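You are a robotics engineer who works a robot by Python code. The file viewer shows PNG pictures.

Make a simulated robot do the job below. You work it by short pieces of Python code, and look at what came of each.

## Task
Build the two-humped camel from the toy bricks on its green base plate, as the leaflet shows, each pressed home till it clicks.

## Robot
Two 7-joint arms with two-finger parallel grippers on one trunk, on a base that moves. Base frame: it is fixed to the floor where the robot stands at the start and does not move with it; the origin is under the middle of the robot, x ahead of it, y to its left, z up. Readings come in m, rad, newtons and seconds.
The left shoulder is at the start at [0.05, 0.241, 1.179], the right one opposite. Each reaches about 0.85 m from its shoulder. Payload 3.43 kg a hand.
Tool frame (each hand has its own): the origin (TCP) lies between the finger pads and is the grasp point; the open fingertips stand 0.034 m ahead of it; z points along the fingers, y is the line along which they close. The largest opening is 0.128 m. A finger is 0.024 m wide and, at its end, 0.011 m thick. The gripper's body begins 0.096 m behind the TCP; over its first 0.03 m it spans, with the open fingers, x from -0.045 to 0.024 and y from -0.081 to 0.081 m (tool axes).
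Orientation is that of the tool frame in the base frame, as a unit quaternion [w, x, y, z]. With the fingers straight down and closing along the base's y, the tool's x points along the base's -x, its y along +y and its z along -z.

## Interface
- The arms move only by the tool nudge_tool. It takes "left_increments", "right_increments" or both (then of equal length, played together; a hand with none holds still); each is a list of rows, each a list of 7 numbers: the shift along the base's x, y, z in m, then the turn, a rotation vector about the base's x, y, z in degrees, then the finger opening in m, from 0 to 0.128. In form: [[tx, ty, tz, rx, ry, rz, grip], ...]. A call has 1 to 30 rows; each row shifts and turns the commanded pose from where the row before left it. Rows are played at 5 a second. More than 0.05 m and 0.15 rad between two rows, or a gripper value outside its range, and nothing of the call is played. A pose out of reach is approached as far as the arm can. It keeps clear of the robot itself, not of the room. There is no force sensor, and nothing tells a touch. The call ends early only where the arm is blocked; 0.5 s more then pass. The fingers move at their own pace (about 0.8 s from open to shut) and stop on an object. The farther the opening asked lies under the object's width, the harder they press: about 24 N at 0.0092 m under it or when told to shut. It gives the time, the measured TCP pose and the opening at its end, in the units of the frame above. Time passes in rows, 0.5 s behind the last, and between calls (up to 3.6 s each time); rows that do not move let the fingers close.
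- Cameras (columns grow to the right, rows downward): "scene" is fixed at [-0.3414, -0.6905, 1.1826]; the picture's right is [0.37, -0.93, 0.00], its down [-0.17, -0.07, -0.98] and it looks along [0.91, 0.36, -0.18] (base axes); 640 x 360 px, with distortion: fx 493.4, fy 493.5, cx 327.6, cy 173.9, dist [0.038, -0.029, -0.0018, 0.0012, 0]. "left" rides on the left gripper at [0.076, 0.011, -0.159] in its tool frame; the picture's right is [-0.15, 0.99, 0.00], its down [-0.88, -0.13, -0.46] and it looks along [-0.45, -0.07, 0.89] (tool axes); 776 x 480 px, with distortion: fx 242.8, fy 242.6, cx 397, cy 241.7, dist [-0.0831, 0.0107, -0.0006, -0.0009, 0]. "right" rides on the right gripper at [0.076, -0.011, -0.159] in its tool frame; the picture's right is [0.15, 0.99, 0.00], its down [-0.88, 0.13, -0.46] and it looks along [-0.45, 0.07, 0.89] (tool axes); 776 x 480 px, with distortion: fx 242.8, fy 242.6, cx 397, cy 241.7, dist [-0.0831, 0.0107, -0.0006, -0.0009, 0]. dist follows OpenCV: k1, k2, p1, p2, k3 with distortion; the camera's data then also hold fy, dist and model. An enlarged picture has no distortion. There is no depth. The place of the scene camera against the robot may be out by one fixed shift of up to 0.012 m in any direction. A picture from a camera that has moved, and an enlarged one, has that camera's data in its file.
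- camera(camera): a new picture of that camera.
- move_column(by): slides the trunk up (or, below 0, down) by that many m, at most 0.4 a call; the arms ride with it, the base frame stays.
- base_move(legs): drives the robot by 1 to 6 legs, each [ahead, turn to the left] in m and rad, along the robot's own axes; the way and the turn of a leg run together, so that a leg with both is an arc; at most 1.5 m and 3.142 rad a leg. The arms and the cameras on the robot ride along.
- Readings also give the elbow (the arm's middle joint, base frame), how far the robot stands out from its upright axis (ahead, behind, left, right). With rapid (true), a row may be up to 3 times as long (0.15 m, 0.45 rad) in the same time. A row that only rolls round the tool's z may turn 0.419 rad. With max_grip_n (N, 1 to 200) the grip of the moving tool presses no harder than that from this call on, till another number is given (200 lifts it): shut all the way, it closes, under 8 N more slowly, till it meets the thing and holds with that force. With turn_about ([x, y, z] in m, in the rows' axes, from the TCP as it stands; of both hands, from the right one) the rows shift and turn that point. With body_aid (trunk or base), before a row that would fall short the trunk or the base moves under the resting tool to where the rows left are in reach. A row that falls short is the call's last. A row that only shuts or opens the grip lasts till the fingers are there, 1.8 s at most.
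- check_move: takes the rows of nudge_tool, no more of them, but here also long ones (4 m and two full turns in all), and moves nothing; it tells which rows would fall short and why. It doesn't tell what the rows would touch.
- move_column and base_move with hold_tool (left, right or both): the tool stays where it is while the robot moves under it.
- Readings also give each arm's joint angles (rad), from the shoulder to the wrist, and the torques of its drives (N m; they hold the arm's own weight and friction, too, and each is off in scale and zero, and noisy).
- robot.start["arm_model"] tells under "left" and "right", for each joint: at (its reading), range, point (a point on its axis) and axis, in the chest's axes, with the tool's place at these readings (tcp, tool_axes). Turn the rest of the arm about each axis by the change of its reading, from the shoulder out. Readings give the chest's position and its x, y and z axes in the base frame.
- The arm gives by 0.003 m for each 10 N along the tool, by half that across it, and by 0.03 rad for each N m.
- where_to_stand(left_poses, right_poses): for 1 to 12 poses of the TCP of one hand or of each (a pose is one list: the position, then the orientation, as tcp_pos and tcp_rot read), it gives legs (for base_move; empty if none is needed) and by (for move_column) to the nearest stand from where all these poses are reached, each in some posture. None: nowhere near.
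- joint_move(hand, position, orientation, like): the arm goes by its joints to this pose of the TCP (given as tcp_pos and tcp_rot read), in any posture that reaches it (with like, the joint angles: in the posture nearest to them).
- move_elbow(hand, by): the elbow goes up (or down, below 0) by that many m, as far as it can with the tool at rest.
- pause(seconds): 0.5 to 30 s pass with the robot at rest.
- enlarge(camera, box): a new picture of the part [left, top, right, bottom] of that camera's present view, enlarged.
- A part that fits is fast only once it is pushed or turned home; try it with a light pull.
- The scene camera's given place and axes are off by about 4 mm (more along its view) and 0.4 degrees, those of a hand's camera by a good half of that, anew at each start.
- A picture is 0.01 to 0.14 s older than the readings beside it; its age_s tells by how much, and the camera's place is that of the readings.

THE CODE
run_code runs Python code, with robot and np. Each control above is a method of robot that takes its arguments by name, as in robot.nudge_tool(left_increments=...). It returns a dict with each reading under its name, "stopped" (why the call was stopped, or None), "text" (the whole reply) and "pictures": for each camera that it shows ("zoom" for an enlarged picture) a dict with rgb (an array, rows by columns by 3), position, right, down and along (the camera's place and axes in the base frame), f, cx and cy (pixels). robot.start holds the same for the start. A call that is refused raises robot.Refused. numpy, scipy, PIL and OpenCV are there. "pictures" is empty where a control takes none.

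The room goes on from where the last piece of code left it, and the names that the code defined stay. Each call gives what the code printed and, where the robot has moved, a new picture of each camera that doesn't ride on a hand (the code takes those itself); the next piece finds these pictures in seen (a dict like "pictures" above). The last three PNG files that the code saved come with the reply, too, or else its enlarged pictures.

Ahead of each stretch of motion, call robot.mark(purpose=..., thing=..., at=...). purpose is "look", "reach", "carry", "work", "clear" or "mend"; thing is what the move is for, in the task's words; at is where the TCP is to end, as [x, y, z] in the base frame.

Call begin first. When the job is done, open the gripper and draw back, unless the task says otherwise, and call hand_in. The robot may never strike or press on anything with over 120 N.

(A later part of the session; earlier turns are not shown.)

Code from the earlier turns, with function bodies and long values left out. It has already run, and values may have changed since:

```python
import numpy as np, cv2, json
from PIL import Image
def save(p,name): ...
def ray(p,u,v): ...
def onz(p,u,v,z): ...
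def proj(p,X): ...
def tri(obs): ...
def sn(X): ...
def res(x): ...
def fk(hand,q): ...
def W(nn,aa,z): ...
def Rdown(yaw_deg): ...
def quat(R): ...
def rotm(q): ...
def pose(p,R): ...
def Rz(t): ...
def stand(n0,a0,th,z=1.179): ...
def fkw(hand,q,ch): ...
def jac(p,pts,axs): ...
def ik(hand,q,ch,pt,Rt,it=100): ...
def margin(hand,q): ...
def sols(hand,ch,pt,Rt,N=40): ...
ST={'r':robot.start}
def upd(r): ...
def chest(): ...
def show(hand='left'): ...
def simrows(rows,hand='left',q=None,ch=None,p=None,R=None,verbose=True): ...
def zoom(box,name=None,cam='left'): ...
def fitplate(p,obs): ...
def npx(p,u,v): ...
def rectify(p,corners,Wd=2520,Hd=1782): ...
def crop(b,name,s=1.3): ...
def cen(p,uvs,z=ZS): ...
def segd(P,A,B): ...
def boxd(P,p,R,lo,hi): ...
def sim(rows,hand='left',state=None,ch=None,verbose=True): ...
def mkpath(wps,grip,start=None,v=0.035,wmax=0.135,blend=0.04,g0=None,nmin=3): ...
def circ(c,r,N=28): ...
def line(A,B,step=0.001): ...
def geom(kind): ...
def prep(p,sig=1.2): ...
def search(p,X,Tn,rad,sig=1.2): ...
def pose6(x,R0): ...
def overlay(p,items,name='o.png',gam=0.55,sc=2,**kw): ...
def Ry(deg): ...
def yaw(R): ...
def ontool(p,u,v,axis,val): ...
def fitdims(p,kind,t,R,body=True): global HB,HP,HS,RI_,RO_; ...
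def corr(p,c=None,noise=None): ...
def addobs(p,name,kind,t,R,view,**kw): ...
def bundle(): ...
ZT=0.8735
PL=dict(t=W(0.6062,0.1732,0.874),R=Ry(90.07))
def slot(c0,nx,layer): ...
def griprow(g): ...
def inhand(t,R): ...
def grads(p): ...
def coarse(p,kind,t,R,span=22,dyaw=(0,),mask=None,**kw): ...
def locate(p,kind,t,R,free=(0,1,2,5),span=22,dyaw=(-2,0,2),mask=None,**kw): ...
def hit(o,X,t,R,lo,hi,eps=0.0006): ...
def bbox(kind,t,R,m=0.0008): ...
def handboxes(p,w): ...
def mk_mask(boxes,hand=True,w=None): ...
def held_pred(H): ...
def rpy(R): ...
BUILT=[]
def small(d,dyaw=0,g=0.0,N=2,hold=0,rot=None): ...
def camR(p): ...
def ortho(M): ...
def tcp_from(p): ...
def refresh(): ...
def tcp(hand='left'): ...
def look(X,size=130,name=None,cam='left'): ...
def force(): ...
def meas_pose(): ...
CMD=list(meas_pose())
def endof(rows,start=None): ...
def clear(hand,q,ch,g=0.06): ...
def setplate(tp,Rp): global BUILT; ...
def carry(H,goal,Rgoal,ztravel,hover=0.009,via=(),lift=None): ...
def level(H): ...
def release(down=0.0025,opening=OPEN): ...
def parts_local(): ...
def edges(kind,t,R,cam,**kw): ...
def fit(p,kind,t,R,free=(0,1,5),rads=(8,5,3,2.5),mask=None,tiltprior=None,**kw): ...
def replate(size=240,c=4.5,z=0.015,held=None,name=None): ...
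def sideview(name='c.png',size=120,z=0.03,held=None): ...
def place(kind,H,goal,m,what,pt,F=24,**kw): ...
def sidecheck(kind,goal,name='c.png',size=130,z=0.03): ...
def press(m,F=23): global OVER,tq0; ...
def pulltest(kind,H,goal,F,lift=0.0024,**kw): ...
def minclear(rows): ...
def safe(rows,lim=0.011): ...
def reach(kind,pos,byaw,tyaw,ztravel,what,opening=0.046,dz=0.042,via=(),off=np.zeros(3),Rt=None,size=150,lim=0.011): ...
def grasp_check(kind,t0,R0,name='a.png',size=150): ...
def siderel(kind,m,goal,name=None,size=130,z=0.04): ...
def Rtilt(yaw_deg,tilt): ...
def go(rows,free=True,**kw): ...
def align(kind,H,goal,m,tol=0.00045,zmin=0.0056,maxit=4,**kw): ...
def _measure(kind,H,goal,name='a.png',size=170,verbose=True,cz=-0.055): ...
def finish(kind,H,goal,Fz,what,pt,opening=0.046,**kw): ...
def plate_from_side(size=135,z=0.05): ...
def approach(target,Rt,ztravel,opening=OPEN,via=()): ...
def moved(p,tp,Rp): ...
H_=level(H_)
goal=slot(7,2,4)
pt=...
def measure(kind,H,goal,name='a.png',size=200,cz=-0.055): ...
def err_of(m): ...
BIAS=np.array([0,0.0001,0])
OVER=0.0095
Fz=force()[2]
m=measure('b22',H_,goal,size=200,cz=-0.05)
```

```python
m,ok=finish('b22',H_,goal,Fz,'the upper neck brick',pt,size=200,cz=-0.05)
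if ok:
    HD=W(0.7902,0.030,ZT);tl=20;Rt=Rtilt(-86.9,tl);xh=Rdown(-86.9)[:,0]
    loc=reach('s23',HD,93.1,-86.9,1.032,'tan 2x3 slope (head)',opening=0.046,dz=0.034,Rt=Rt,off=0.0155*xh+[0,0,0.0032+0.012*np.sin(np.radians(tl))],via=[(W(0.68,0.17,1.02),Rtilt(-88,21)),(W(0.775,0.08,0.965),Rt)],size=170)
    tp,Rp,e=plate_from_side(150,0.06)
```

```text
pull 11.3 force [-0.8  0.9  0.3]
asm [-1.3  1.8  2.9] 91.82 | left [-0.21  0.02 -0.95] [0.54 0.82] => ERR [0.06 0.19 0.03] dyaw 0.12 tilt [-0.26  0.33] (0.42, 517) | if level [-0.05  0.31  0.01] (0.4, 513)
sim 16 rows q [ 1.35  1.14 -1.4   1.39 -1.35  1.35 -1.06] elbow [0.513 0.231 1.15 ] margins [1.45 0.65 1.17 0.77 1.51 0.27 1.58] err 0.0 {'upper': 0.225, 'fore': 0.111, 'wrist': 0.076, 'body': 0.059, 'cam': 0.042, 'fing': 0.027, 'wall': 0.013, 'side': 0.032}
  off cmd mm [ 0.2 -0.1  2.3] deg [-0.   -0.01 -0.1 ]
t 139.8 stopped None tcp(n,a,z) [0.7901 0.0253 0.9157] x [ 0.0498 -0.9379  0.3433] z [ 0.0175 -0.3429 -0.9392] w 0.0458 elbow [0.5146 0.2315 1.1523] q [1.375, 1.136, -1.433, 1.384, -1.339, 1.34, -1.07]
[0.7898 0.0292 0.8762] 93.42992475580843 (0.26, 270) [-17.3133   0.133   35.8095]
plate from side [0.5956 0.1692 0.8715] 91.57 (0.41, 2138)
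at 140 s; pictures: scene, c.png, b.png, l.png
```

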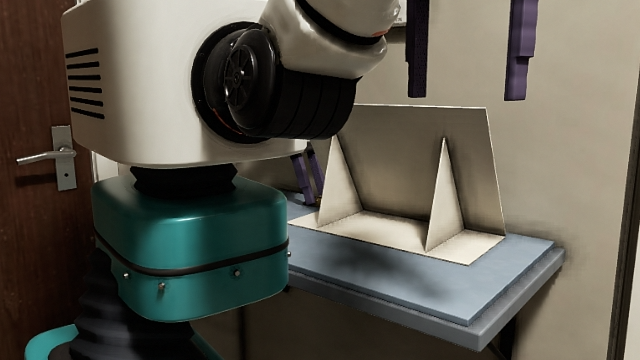

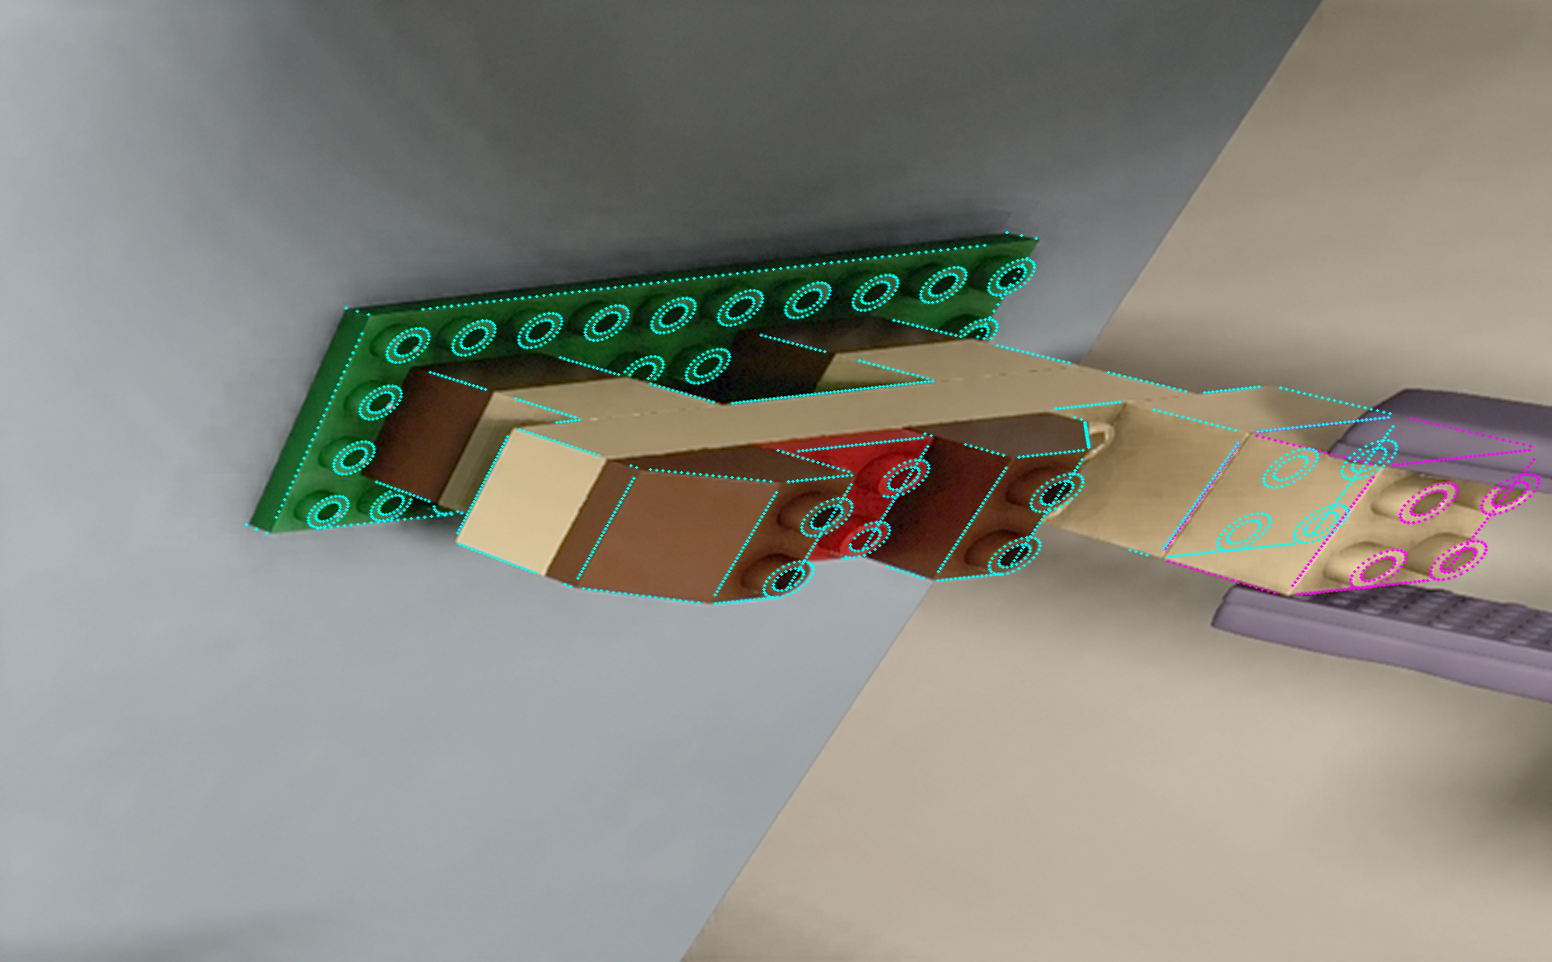

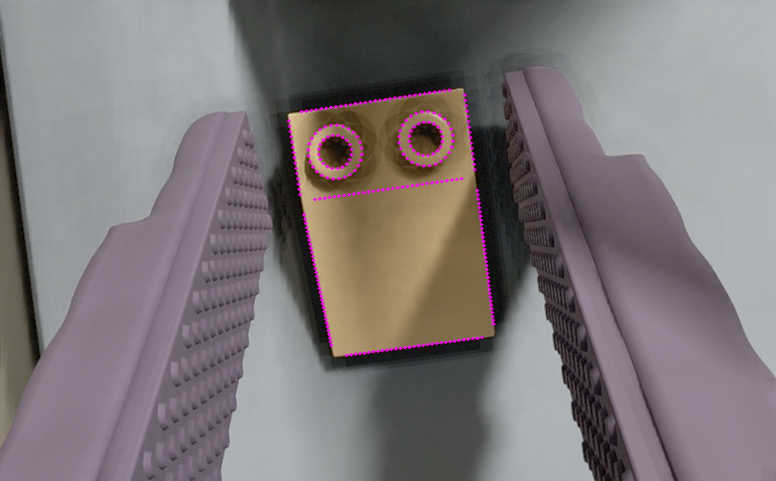

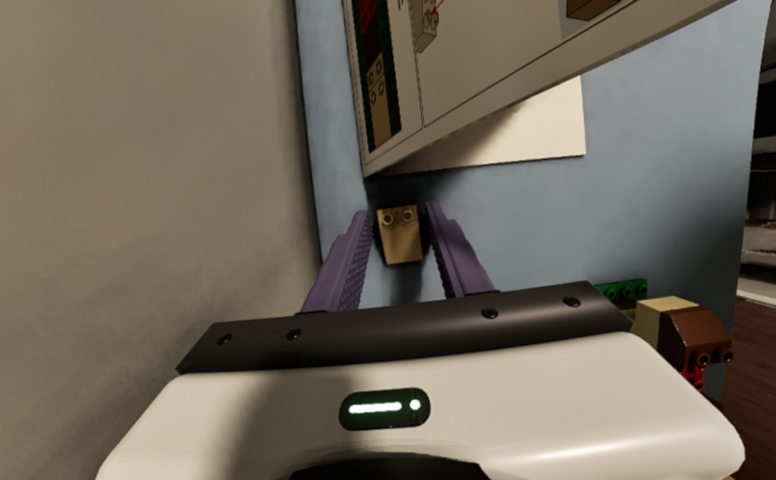

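```python
setplate(W(0.5950,0.1708,0.874),Ry(91.75))
go([griprow(0.0)])
H_=grasp_check('s23',*loc,'b.png',size=160)
H_=level(H_);goal=slot(7,3,5);GR=PL['R']
rows,pt=carry(H_,goal,GR,1.042,hover=0.0085,via=[(W(0.77,0.085,0.99),Rtilt(-87,20)),(W(0.675,0.19,1.036),Rtilt(-88,20))],lift=0.945);rows+=[griprow(0.0)];safe(rows)
robot.mark(purpose='carry',thing='tan 2x3 slope (head) onto the neck',at=pt.tolist())
go(rows);show()
_look=look
def look(X,size=130,name=None,cam='left'):
    if cam=='right' and size==145: X=X+W(0,0.012,0.004);size=165
    return _look(X,size,name,cam)
m=measure('s23',H_,goal,size=230,cz=-0.04)
```

```text
off cmd mm [0.  0.1 1.3] deg [-0.04  0.04  0.01]
width 0.0308 brick [0.7899 0.0295 0.876 ] 93.38 [ 0.08 -0.39] (0.25, 255) in hand [-17.33  -0.17  35.71]
sim 15 rows q [ 1.57  1.91 -1.36  1.76 -1.18  1.72 -1.38] elbow [0.297 0.313 1.185] margins [1.39 0.66 1.14 0.75 1.53 0.24 1.62] err 0.0 {'upper': 0.226, 'fore': 0.115, 'wrist': 0.081, 'body': 0.058, 'cam': 0.05, 'fing': 0.026, 'wall': 0.014, 'side': 0.032}
  off cmd mm [ 0.1 -0.6 -0.3] deg [ 0.06 -0.07  0.19]
t 144.0 stopped None tcp(n,a,z) [0.5934 0.2221 1.0239] x [ 0.0259 -0.9392  0.3425] z [ 0.011  -0.3423 -0.9395] w 0.0308 elbow [0.2947 0.3157 1.1826] q [1.564, 1.911, -1.363, 1.759, -1.182, 1.71, -1.381]
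asm [ 0.1 -0.6  1.1] 91.79 | left [-0.09  0.07  6.08] [-0.24 -0.17] => ERR [-0.19 -0.12  7.16] dyaw 0.23 tilt [-0.3   0.33] (0.28, 326) | if level [-0.28 -0.02  7.26] (0.34, 328)
at 144 s; pictures: scene, b.png, a.png, c.png
```

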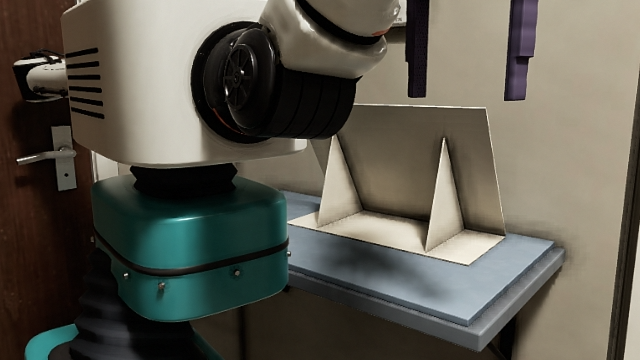

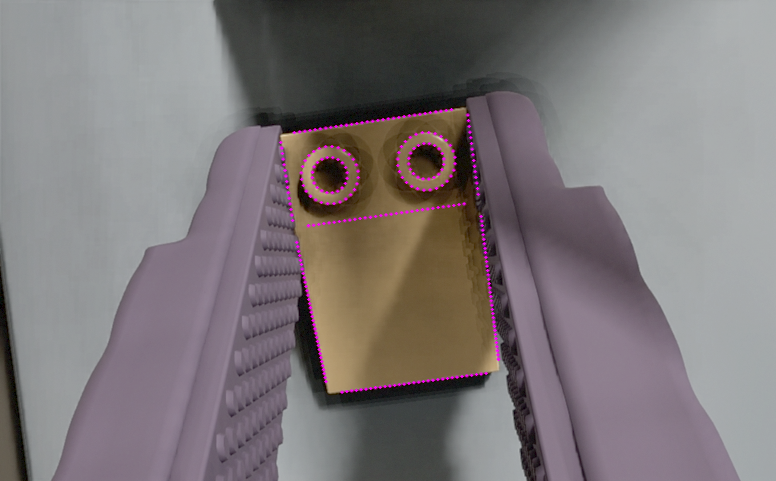

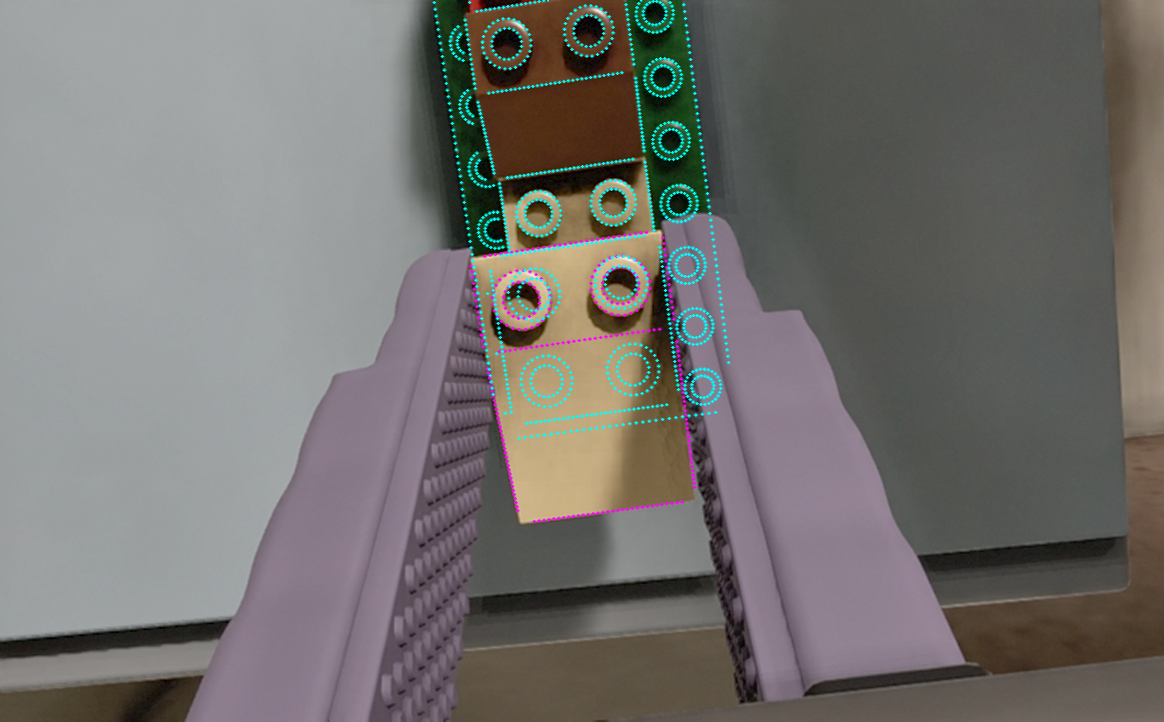

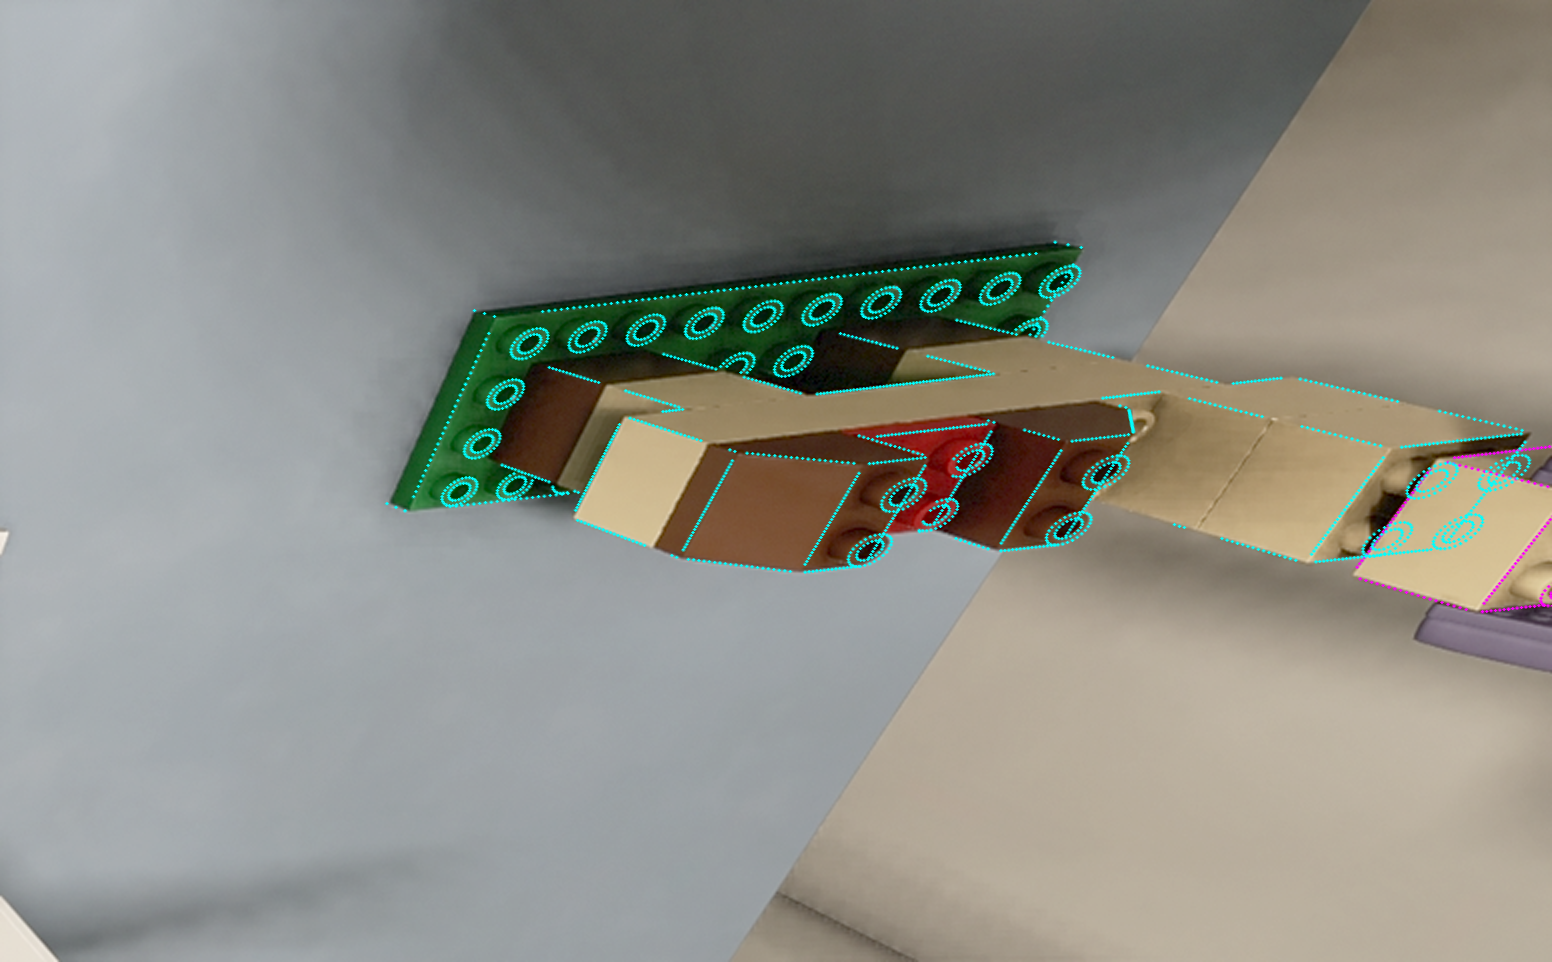

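```python
def look(X,size=130,name=None,cam='left'):
    if cam=='right' and size==145: X=X+W(0,0.025,0.018);size=160
    return _look(X,size,name,cam)
go(small(W(0.0001,0.0,-0.0017),N=1,hold=1),free=False)
m=measure('s23',H_,goal,size=230,cz=-0.04)
m,Fz=place('s23',H_,goal,m,'the head',pt,F=20,tol=0.0005,size=230,cz=-0.04)
```

```text
asm [ 0.5 -1.1  2.3] 91.96 | left [ 0.05 -0.31  4.24] [-0.32 -0.26] => ERR [-0.13 -0.59  5.67] dyaw 0.27 tilt [-0.24  0.44] (0.31, 340) | if level [-0.21 -0.47  5.8 ] (0.36, 336)
 correct [0.18 0.61] -0.2 -0.27
asm [ 0.4 -1.   2.2] 91.93 | left [ 0.04 -0.32  4.41] [-0.31 -0.23] => ERR [-0.11 -0.57  5.69] dyaw -0.22 tilt [-0.25  0.42] (0.29, 338) | if level [-0.19 -0.45  5.82] (0.38, 337)
 correct [0.13 0.48] -0.2 0
asm [-0.1  0.3  1.6] 91.89 | left [0.27 1.13 3.97] [-0.32 -0.27] => ERR [0.06 0.8  5.68] dyaw -0.24 tilt [-0.24  0.46] (0.35, 314) | if level [-0.02  0.91  5.84] (0.48, 320)
 correct [-0.01 -0.62] -0.2 0
asm [-0.1  0.4  1.6] 91.9 | left [0.28 1.09 3.77] [-0.29 -0.31] => ERR [0.07 0.71 5.68] dyaw -0.22 tilt [-0.24  0.42] (0.36, 324) | if level [-0.01  0.79  5.83] (0.51, 321)
 correct [-0.02 -0.53] -0.2 0
asm [-0.1  0.3  1.6] 91.9 | left [0.28 1.09 4.  ] [-0.33 -0.27] => ERR [0.07 0.75 5.71] dyaw -0.23 tilt [-0.22  0.41] (0.38, 324) | if level [-0.01  0.83  5.86] (0.51, 321)
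aligned False
at 147 s; pictures: scene, a.png, c.png
```

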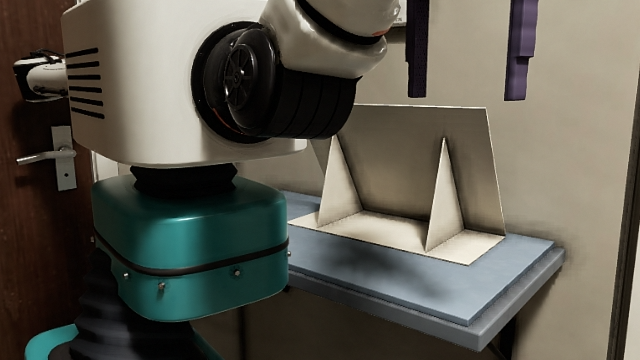

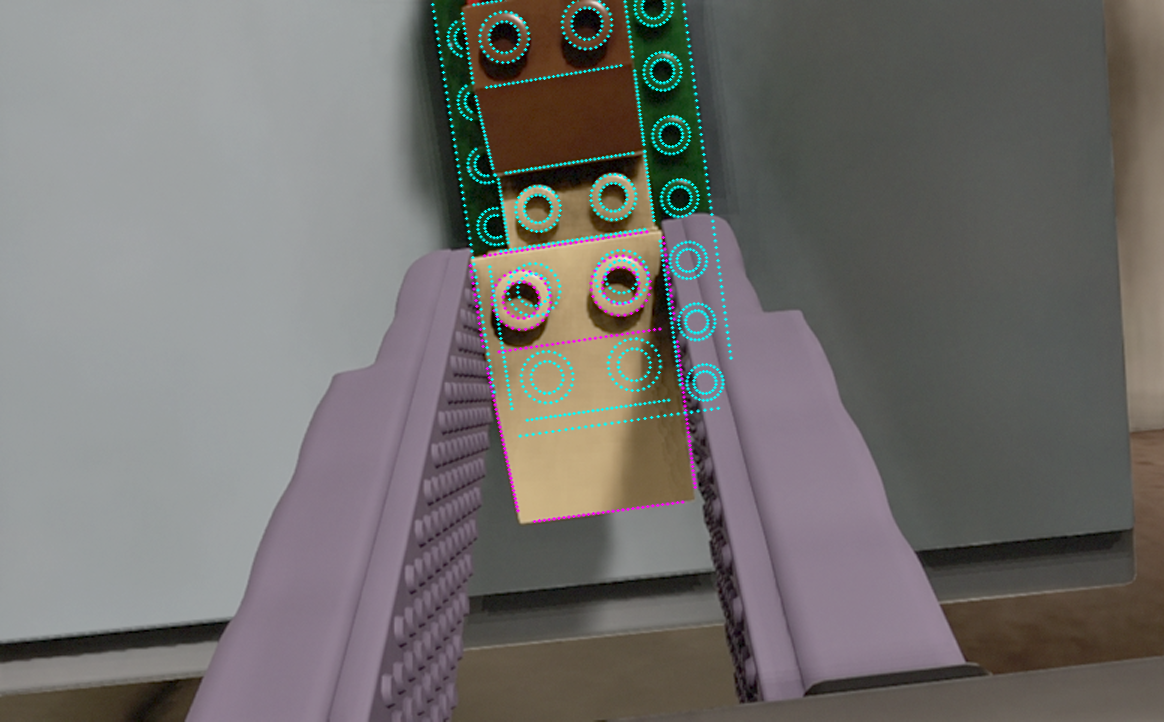

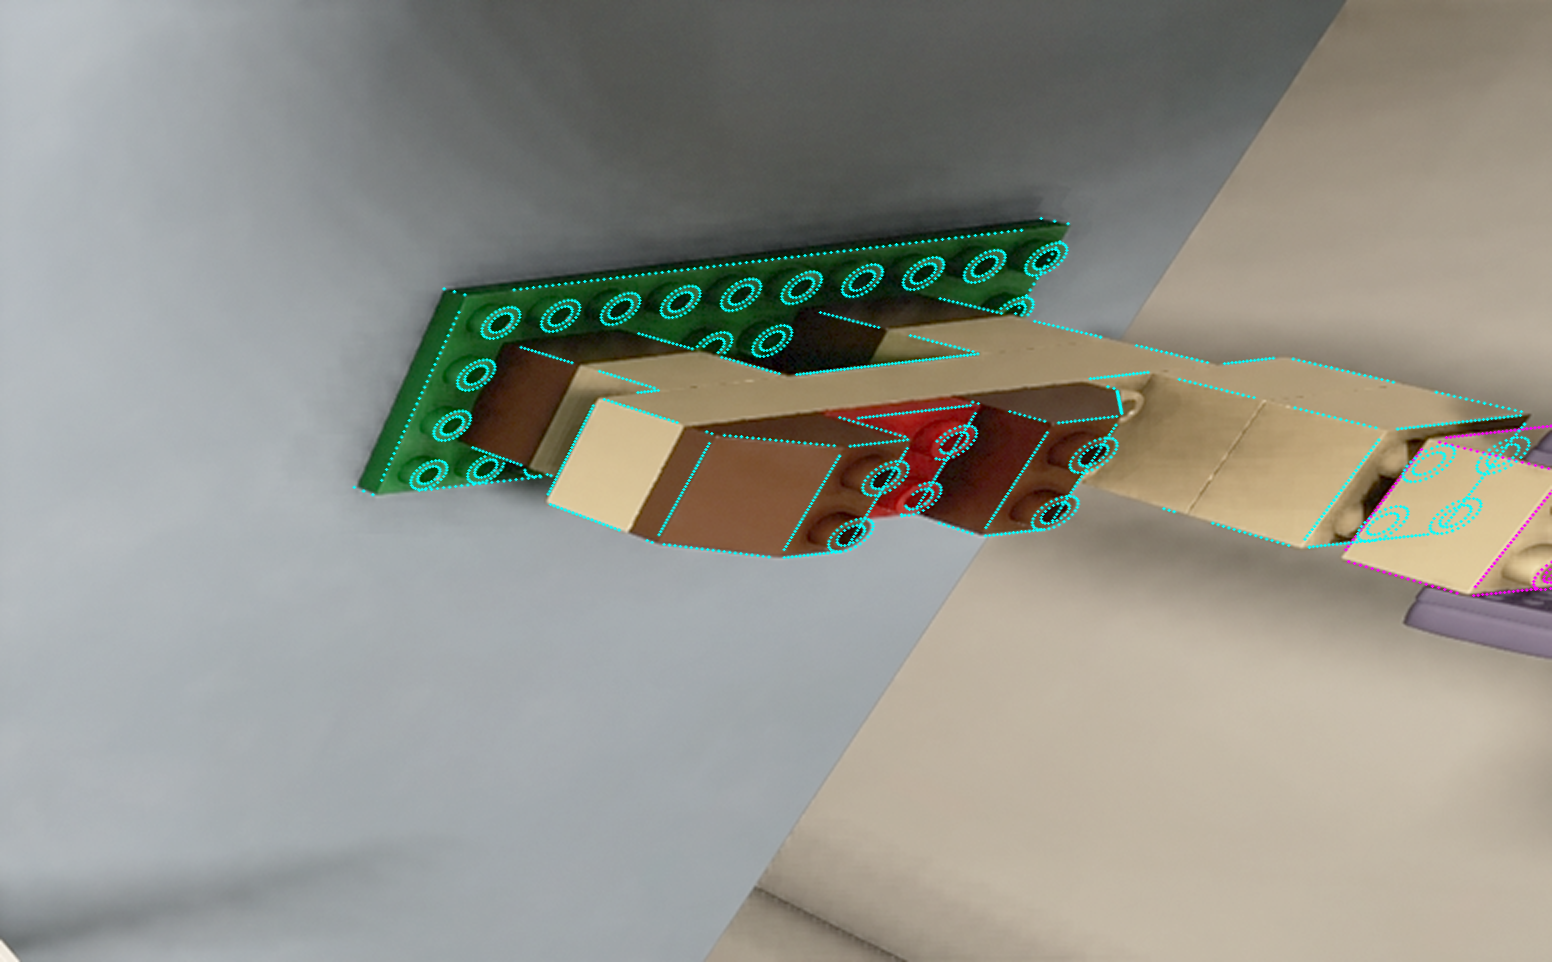

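```python
go(small(W(0,0.0002,-0.0012),N=1,hold=1),free=False)
m=measure('s23',H_,goal,size=230,cz=-0.04);e=err_of(m)
if max(abs(e[0]),abs(e[1]))<0.00062:
    robot.mark(purpose='work',thing='press the head home',at=pt.tolist())
    press(m,20);Fz=force()[2];m=measure('s23',H_,goal,size=230,cz=-0.04)
```

```text
asm [-1.3  1.   2. ] 91.87 | left [0.39 1.02 2.69] [-0.36 -0.26] => ERR [0.15 0.62 4.71] dyaw -0.2 tilt [-0.21  0.53] (0.4, 333) | if level [0.07 0.72 4.91] (0.55, 332)
pressed 14.8 force [-0.9  3.3 18.4]
asm [-1.1  0.3  1.2] 91.75 | left [ 0.21 -0.16 -0.98] [-0.28 -0.22] => ERR [-0.01 -0.43  0.26] dyaw -0.36 tilt [0.27 0.47] (0.44, 390) | if level [ 0.06 -0.28  0.16] (0.42, 385)
at 149 s; pictures: scene, a.png, c.png
```

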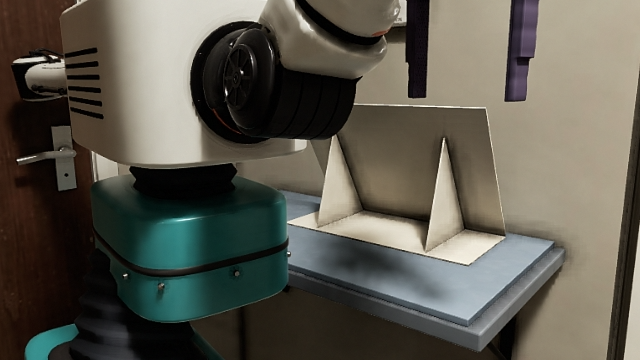

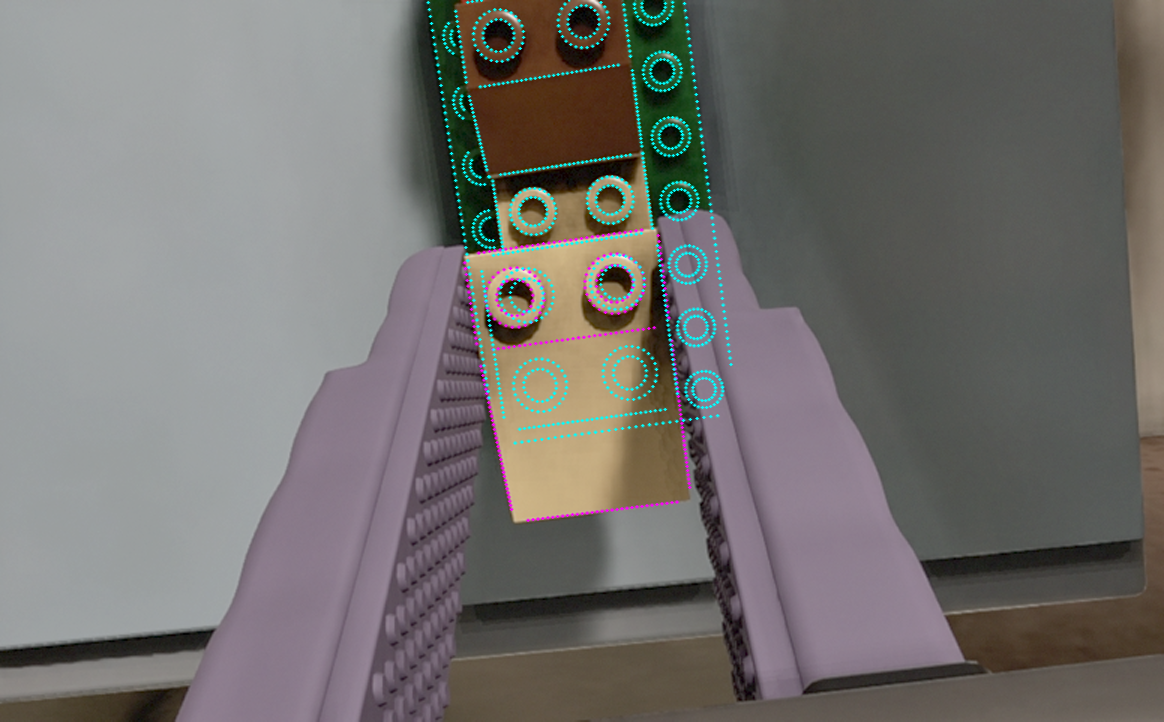

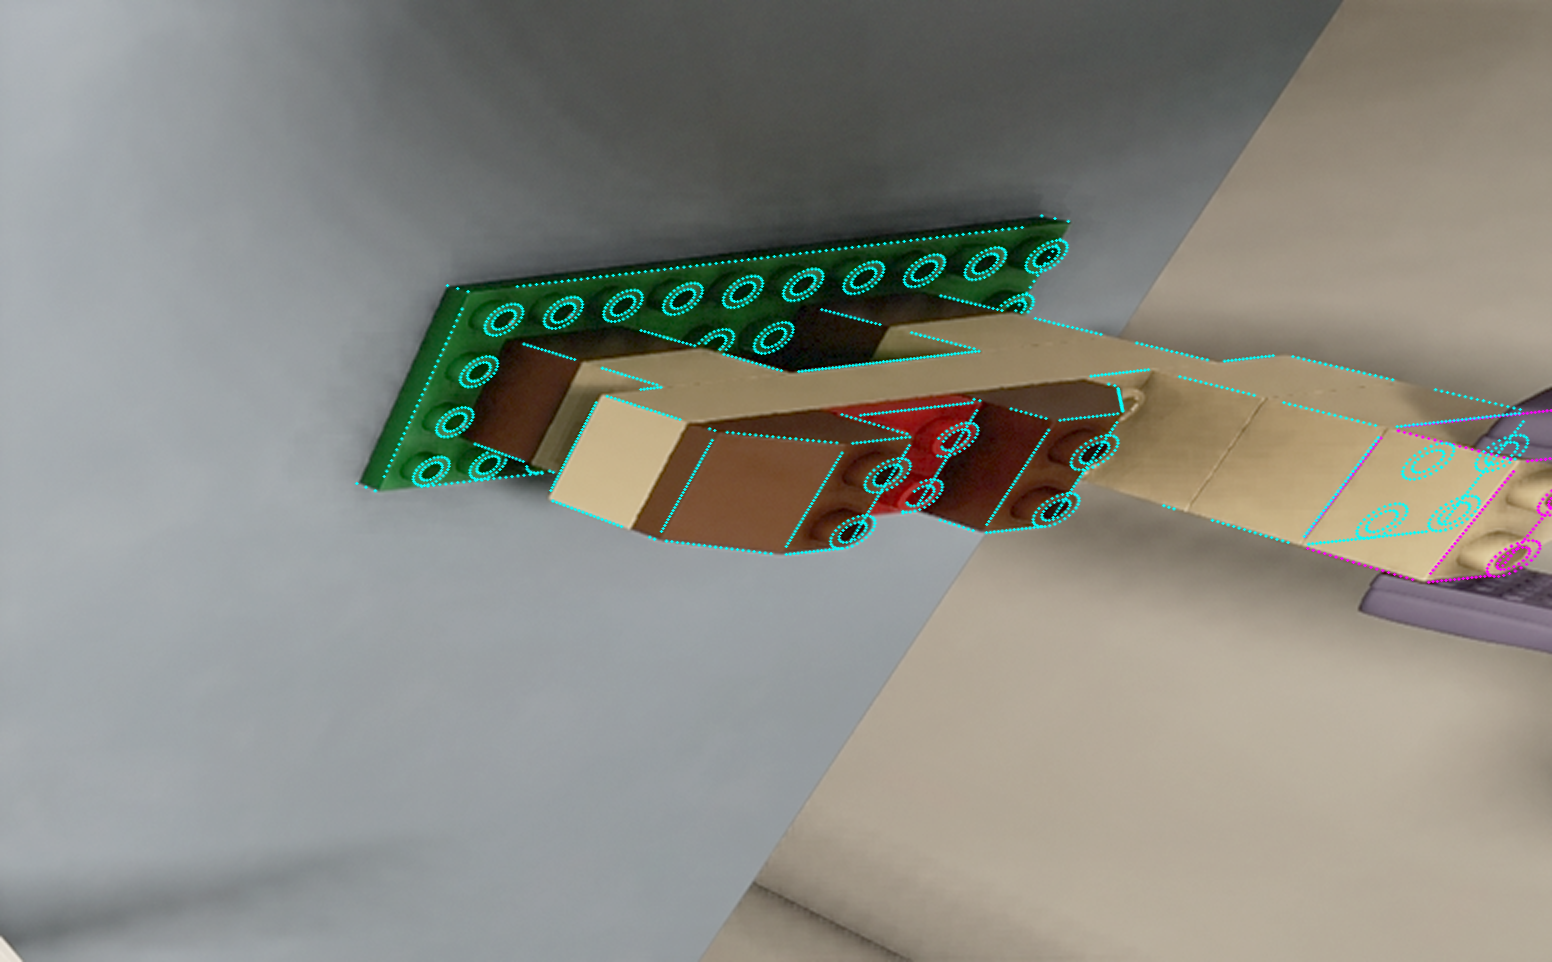

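```python
OVER=0.0105
m,ok=finish('s23',H_,goal,Fz,'the head',pt,opening=0.06,size=230,cz=-0.04)
print(ok,m['tp'][2]-0.874)
if ok:
    p,R=CMD
    r0=[[0,0,0.018,0,0,0,0.06],[0,0,0.024,0,0,0,0.06]];st=endof(r0)
    endp=W(0.48,0.2,1.10)
    r1=mkpath([(st[0]+[0,0,0.015],R),(endp,Rdown(-90))],0.1,start=st)
    rows=r0+r1;safe(rows)
    robot.mark(purpose='clear',thing='finished camel',at=endp.tolist())
    go(rows);show()
    fz=corr(look(PL['t']+[0,0,0.06],230,'b.png'));save(ST['full'],'l.png')
```

```text
pull 12.3 force [-0.7  1.   0. ]
asm [-1.2  1.6  2.9] 91.67 | left [ 0.31 -0.08 -0.77] [-0.47  0.16] => ERR [ 0.01 -0.27  0.36] dyaw -0.28 tilt [0.29 0.62] (0.42, 372) | if level [ 0.09 -0.07  0.27] (0.51, 374)
True 0.00294543217325427
sim 8 rows q [ 1.51  2.12 -0.93  2.23 -1.16  2.01 -1.11] elbow [0.23  0.302 1.201] margins [1.36 0.45 1.24 0.29 1.66 0.   1.62] err 0.0001 {'upper': 0.301, 'fore': 0.3, 'wrist': 0.266, 'body': 0.242, 'cam': 0.21, 'fing': 0.232, 'wall': 0.211, 'side': 0.033}
  off cmd mm [ 1.9 -0.2 -0.3] deg [-0.07 -0.06  0.22]
t 152.8 stopped None tcp(n,a,z) [0.4811 0.2    1.1002] x [ 0.0038 -1.     -0.0003] z [ 0.0018  0.0003 -1.    ] w 0.1 elbow [0.2093 0.2865 1.2511] q [1.239, 2.234, -0.801, 2.217, -1.094, 1.829, -1.194]
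at 153 s; pictures: scene, c.png, b.png, l.png
```

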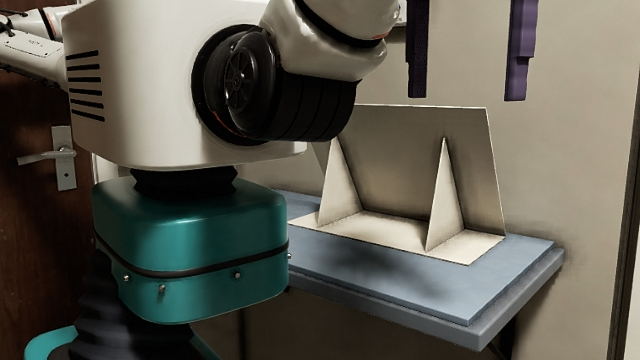

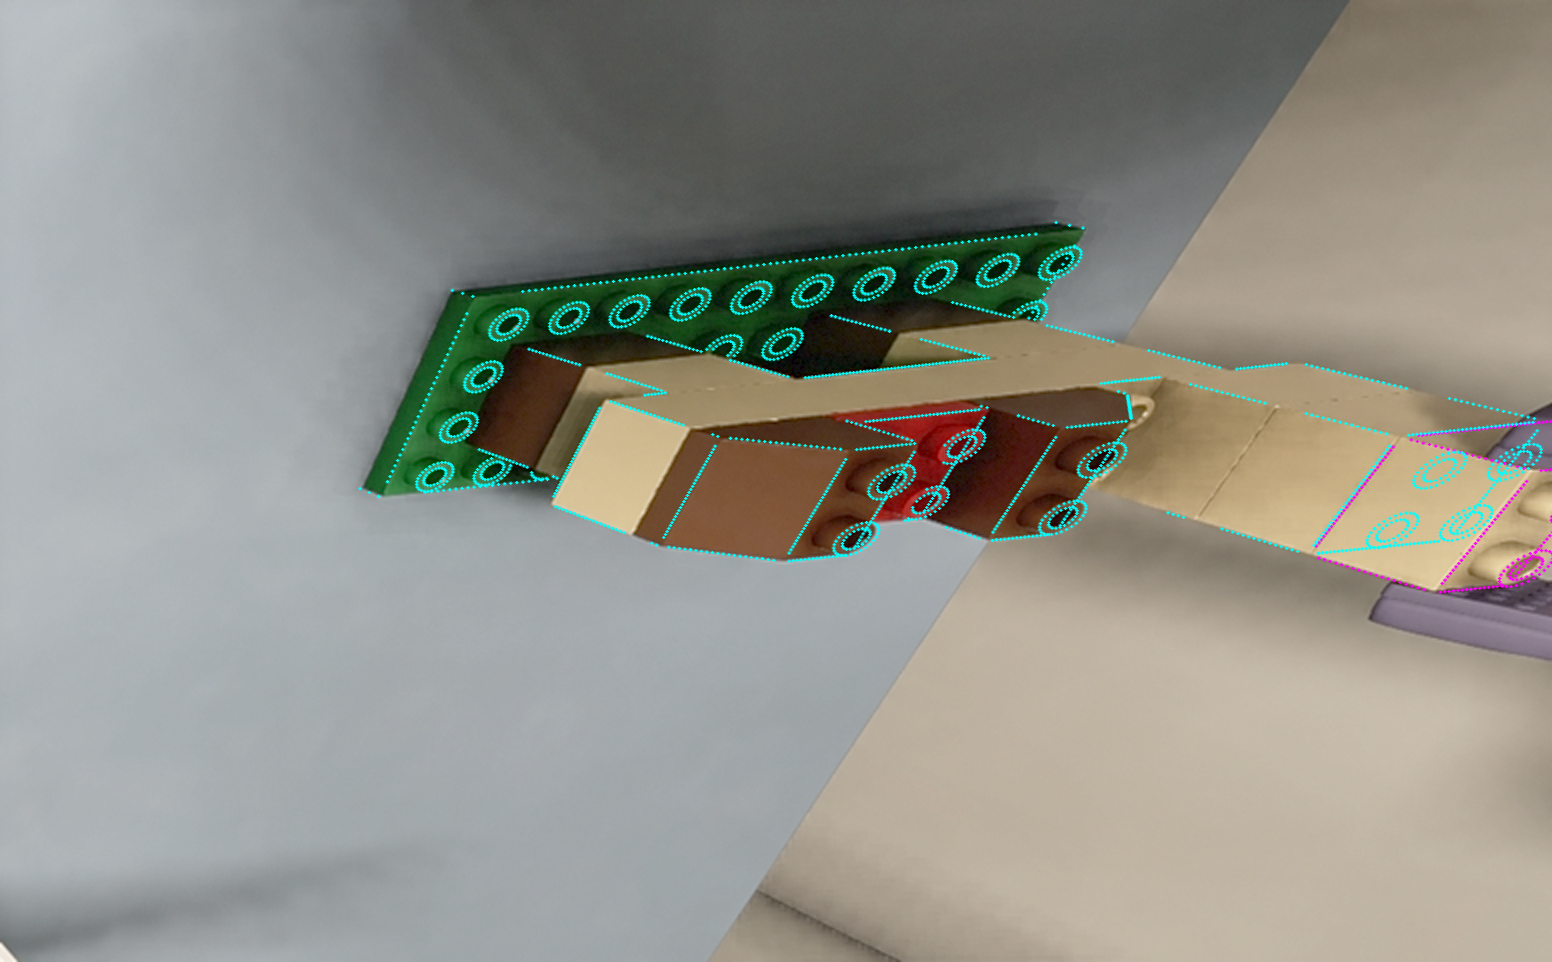

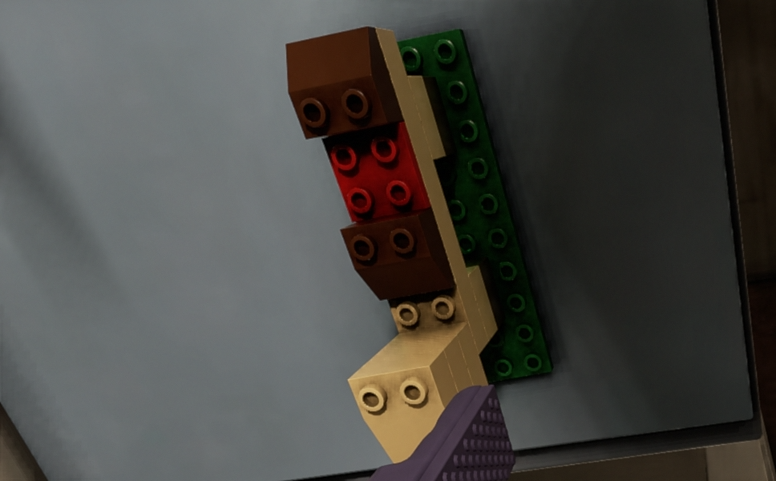

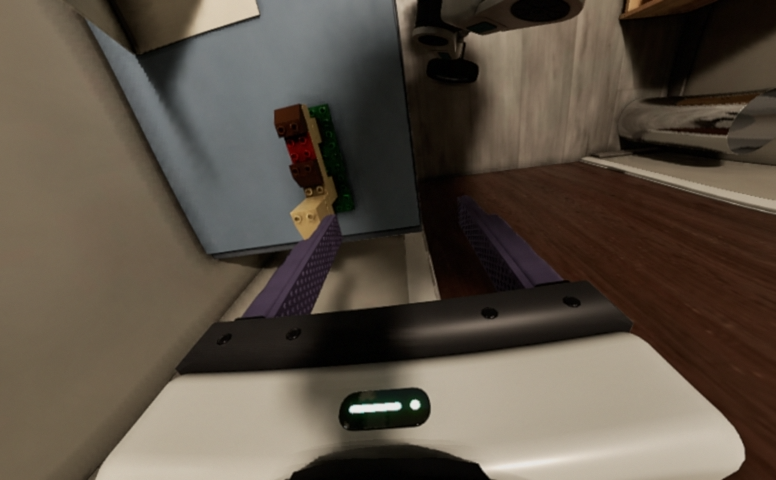

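```python
fz=corr(_look(PL['t']+[0,0.01,0.065],250))
mk=mk_mask([])
tp,Rp,e=locate(fz,'asm',PL['t'],PL['R'],mask=mk,span=16,dyaw=(0,));tp,Rp,e=fit(fz,'asm',tp,Rp,free=(0,1,2,3,4,5),rads=(3,2.5),mask=mk);print('build',sn(tp),yaw(Rp),rpy(Rp),e)
ps_=parts_local()
for i,(k_,tl_,Rl) in enumerate(ps_):
    mk2=mk_mask([bbox(kk,tp+Rp@t2,Rp@R2,m=0.0003) for j,(kk,t2,R2) in enumerate(ps_) if j!=i])
    try:
        t,R,e=fit(fz,k_,tp+Rp@tl_,Rp@Rl,free=(2,),rads=(3,2.5),mask=mk2,bottom=False);print('  ',k_,(tl_*1e3).round(0),'dz mm',round((t-tp-Rp@tl_)[2]*1e3,2),e)
    except Exception: print('  ',k_,'hidden')
overlay(fz,[('asm',tp,Rp)],'a.png',sc=2)
rz=zoom([640,190,776,275],None,'right')
Image.fromarray((255*(rz['rgb']/255.)**0.7).astype(np.uint8)).resize((1552,962),Image.LANCZOS).save('b.png')
sc_=robot.camera(camera='scene')['pictures']['scene'];a0=robot.start['pictures']['scene']['rgb']
Image.fromarray(np.hstack([a0[80:300,300:560],sc_['rgb'][80:300,300:560]])).resize((1300,550)).save('c.png')
```

```text
build [0.5944 0.1709 0.8753] 91.89154931634002 [-0.13  0.06] (0.32, 2067)
   plate [0. 0. 0.] dz mm -0.09 (0.29, 765)
   b22 hidden
   b22 [32. -0.  6.] dz mm 102.19 (0.92, 127)
   b22 [32. -0. 26.] dz mm 6.05 (1.03, 8)
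   b22 hidden
   b28 [-16.   0.  45.] dz mm 0.01 (0.36, 141)
   p22 [-32.   0.  64.] dz mm -0.09 (0.36, 273)
   s22 [ 0.  0. 64.] dz mm 0.07 (0.41, 269)
   s22 [-64.   0.  64.] dz mm 0.12 (0.32, 272)
   b22 [48. -0. 64.] dz mm -195.8 (0.42, 120)
   b22 [48. -0. 83.] dz mm -76.01 (0.75, 63)
   s23 [ 56.  -0. 102.] dz mm -0.17 (0.41, 199)
at 153 s; pictures: a.png, b.png, c.png
```

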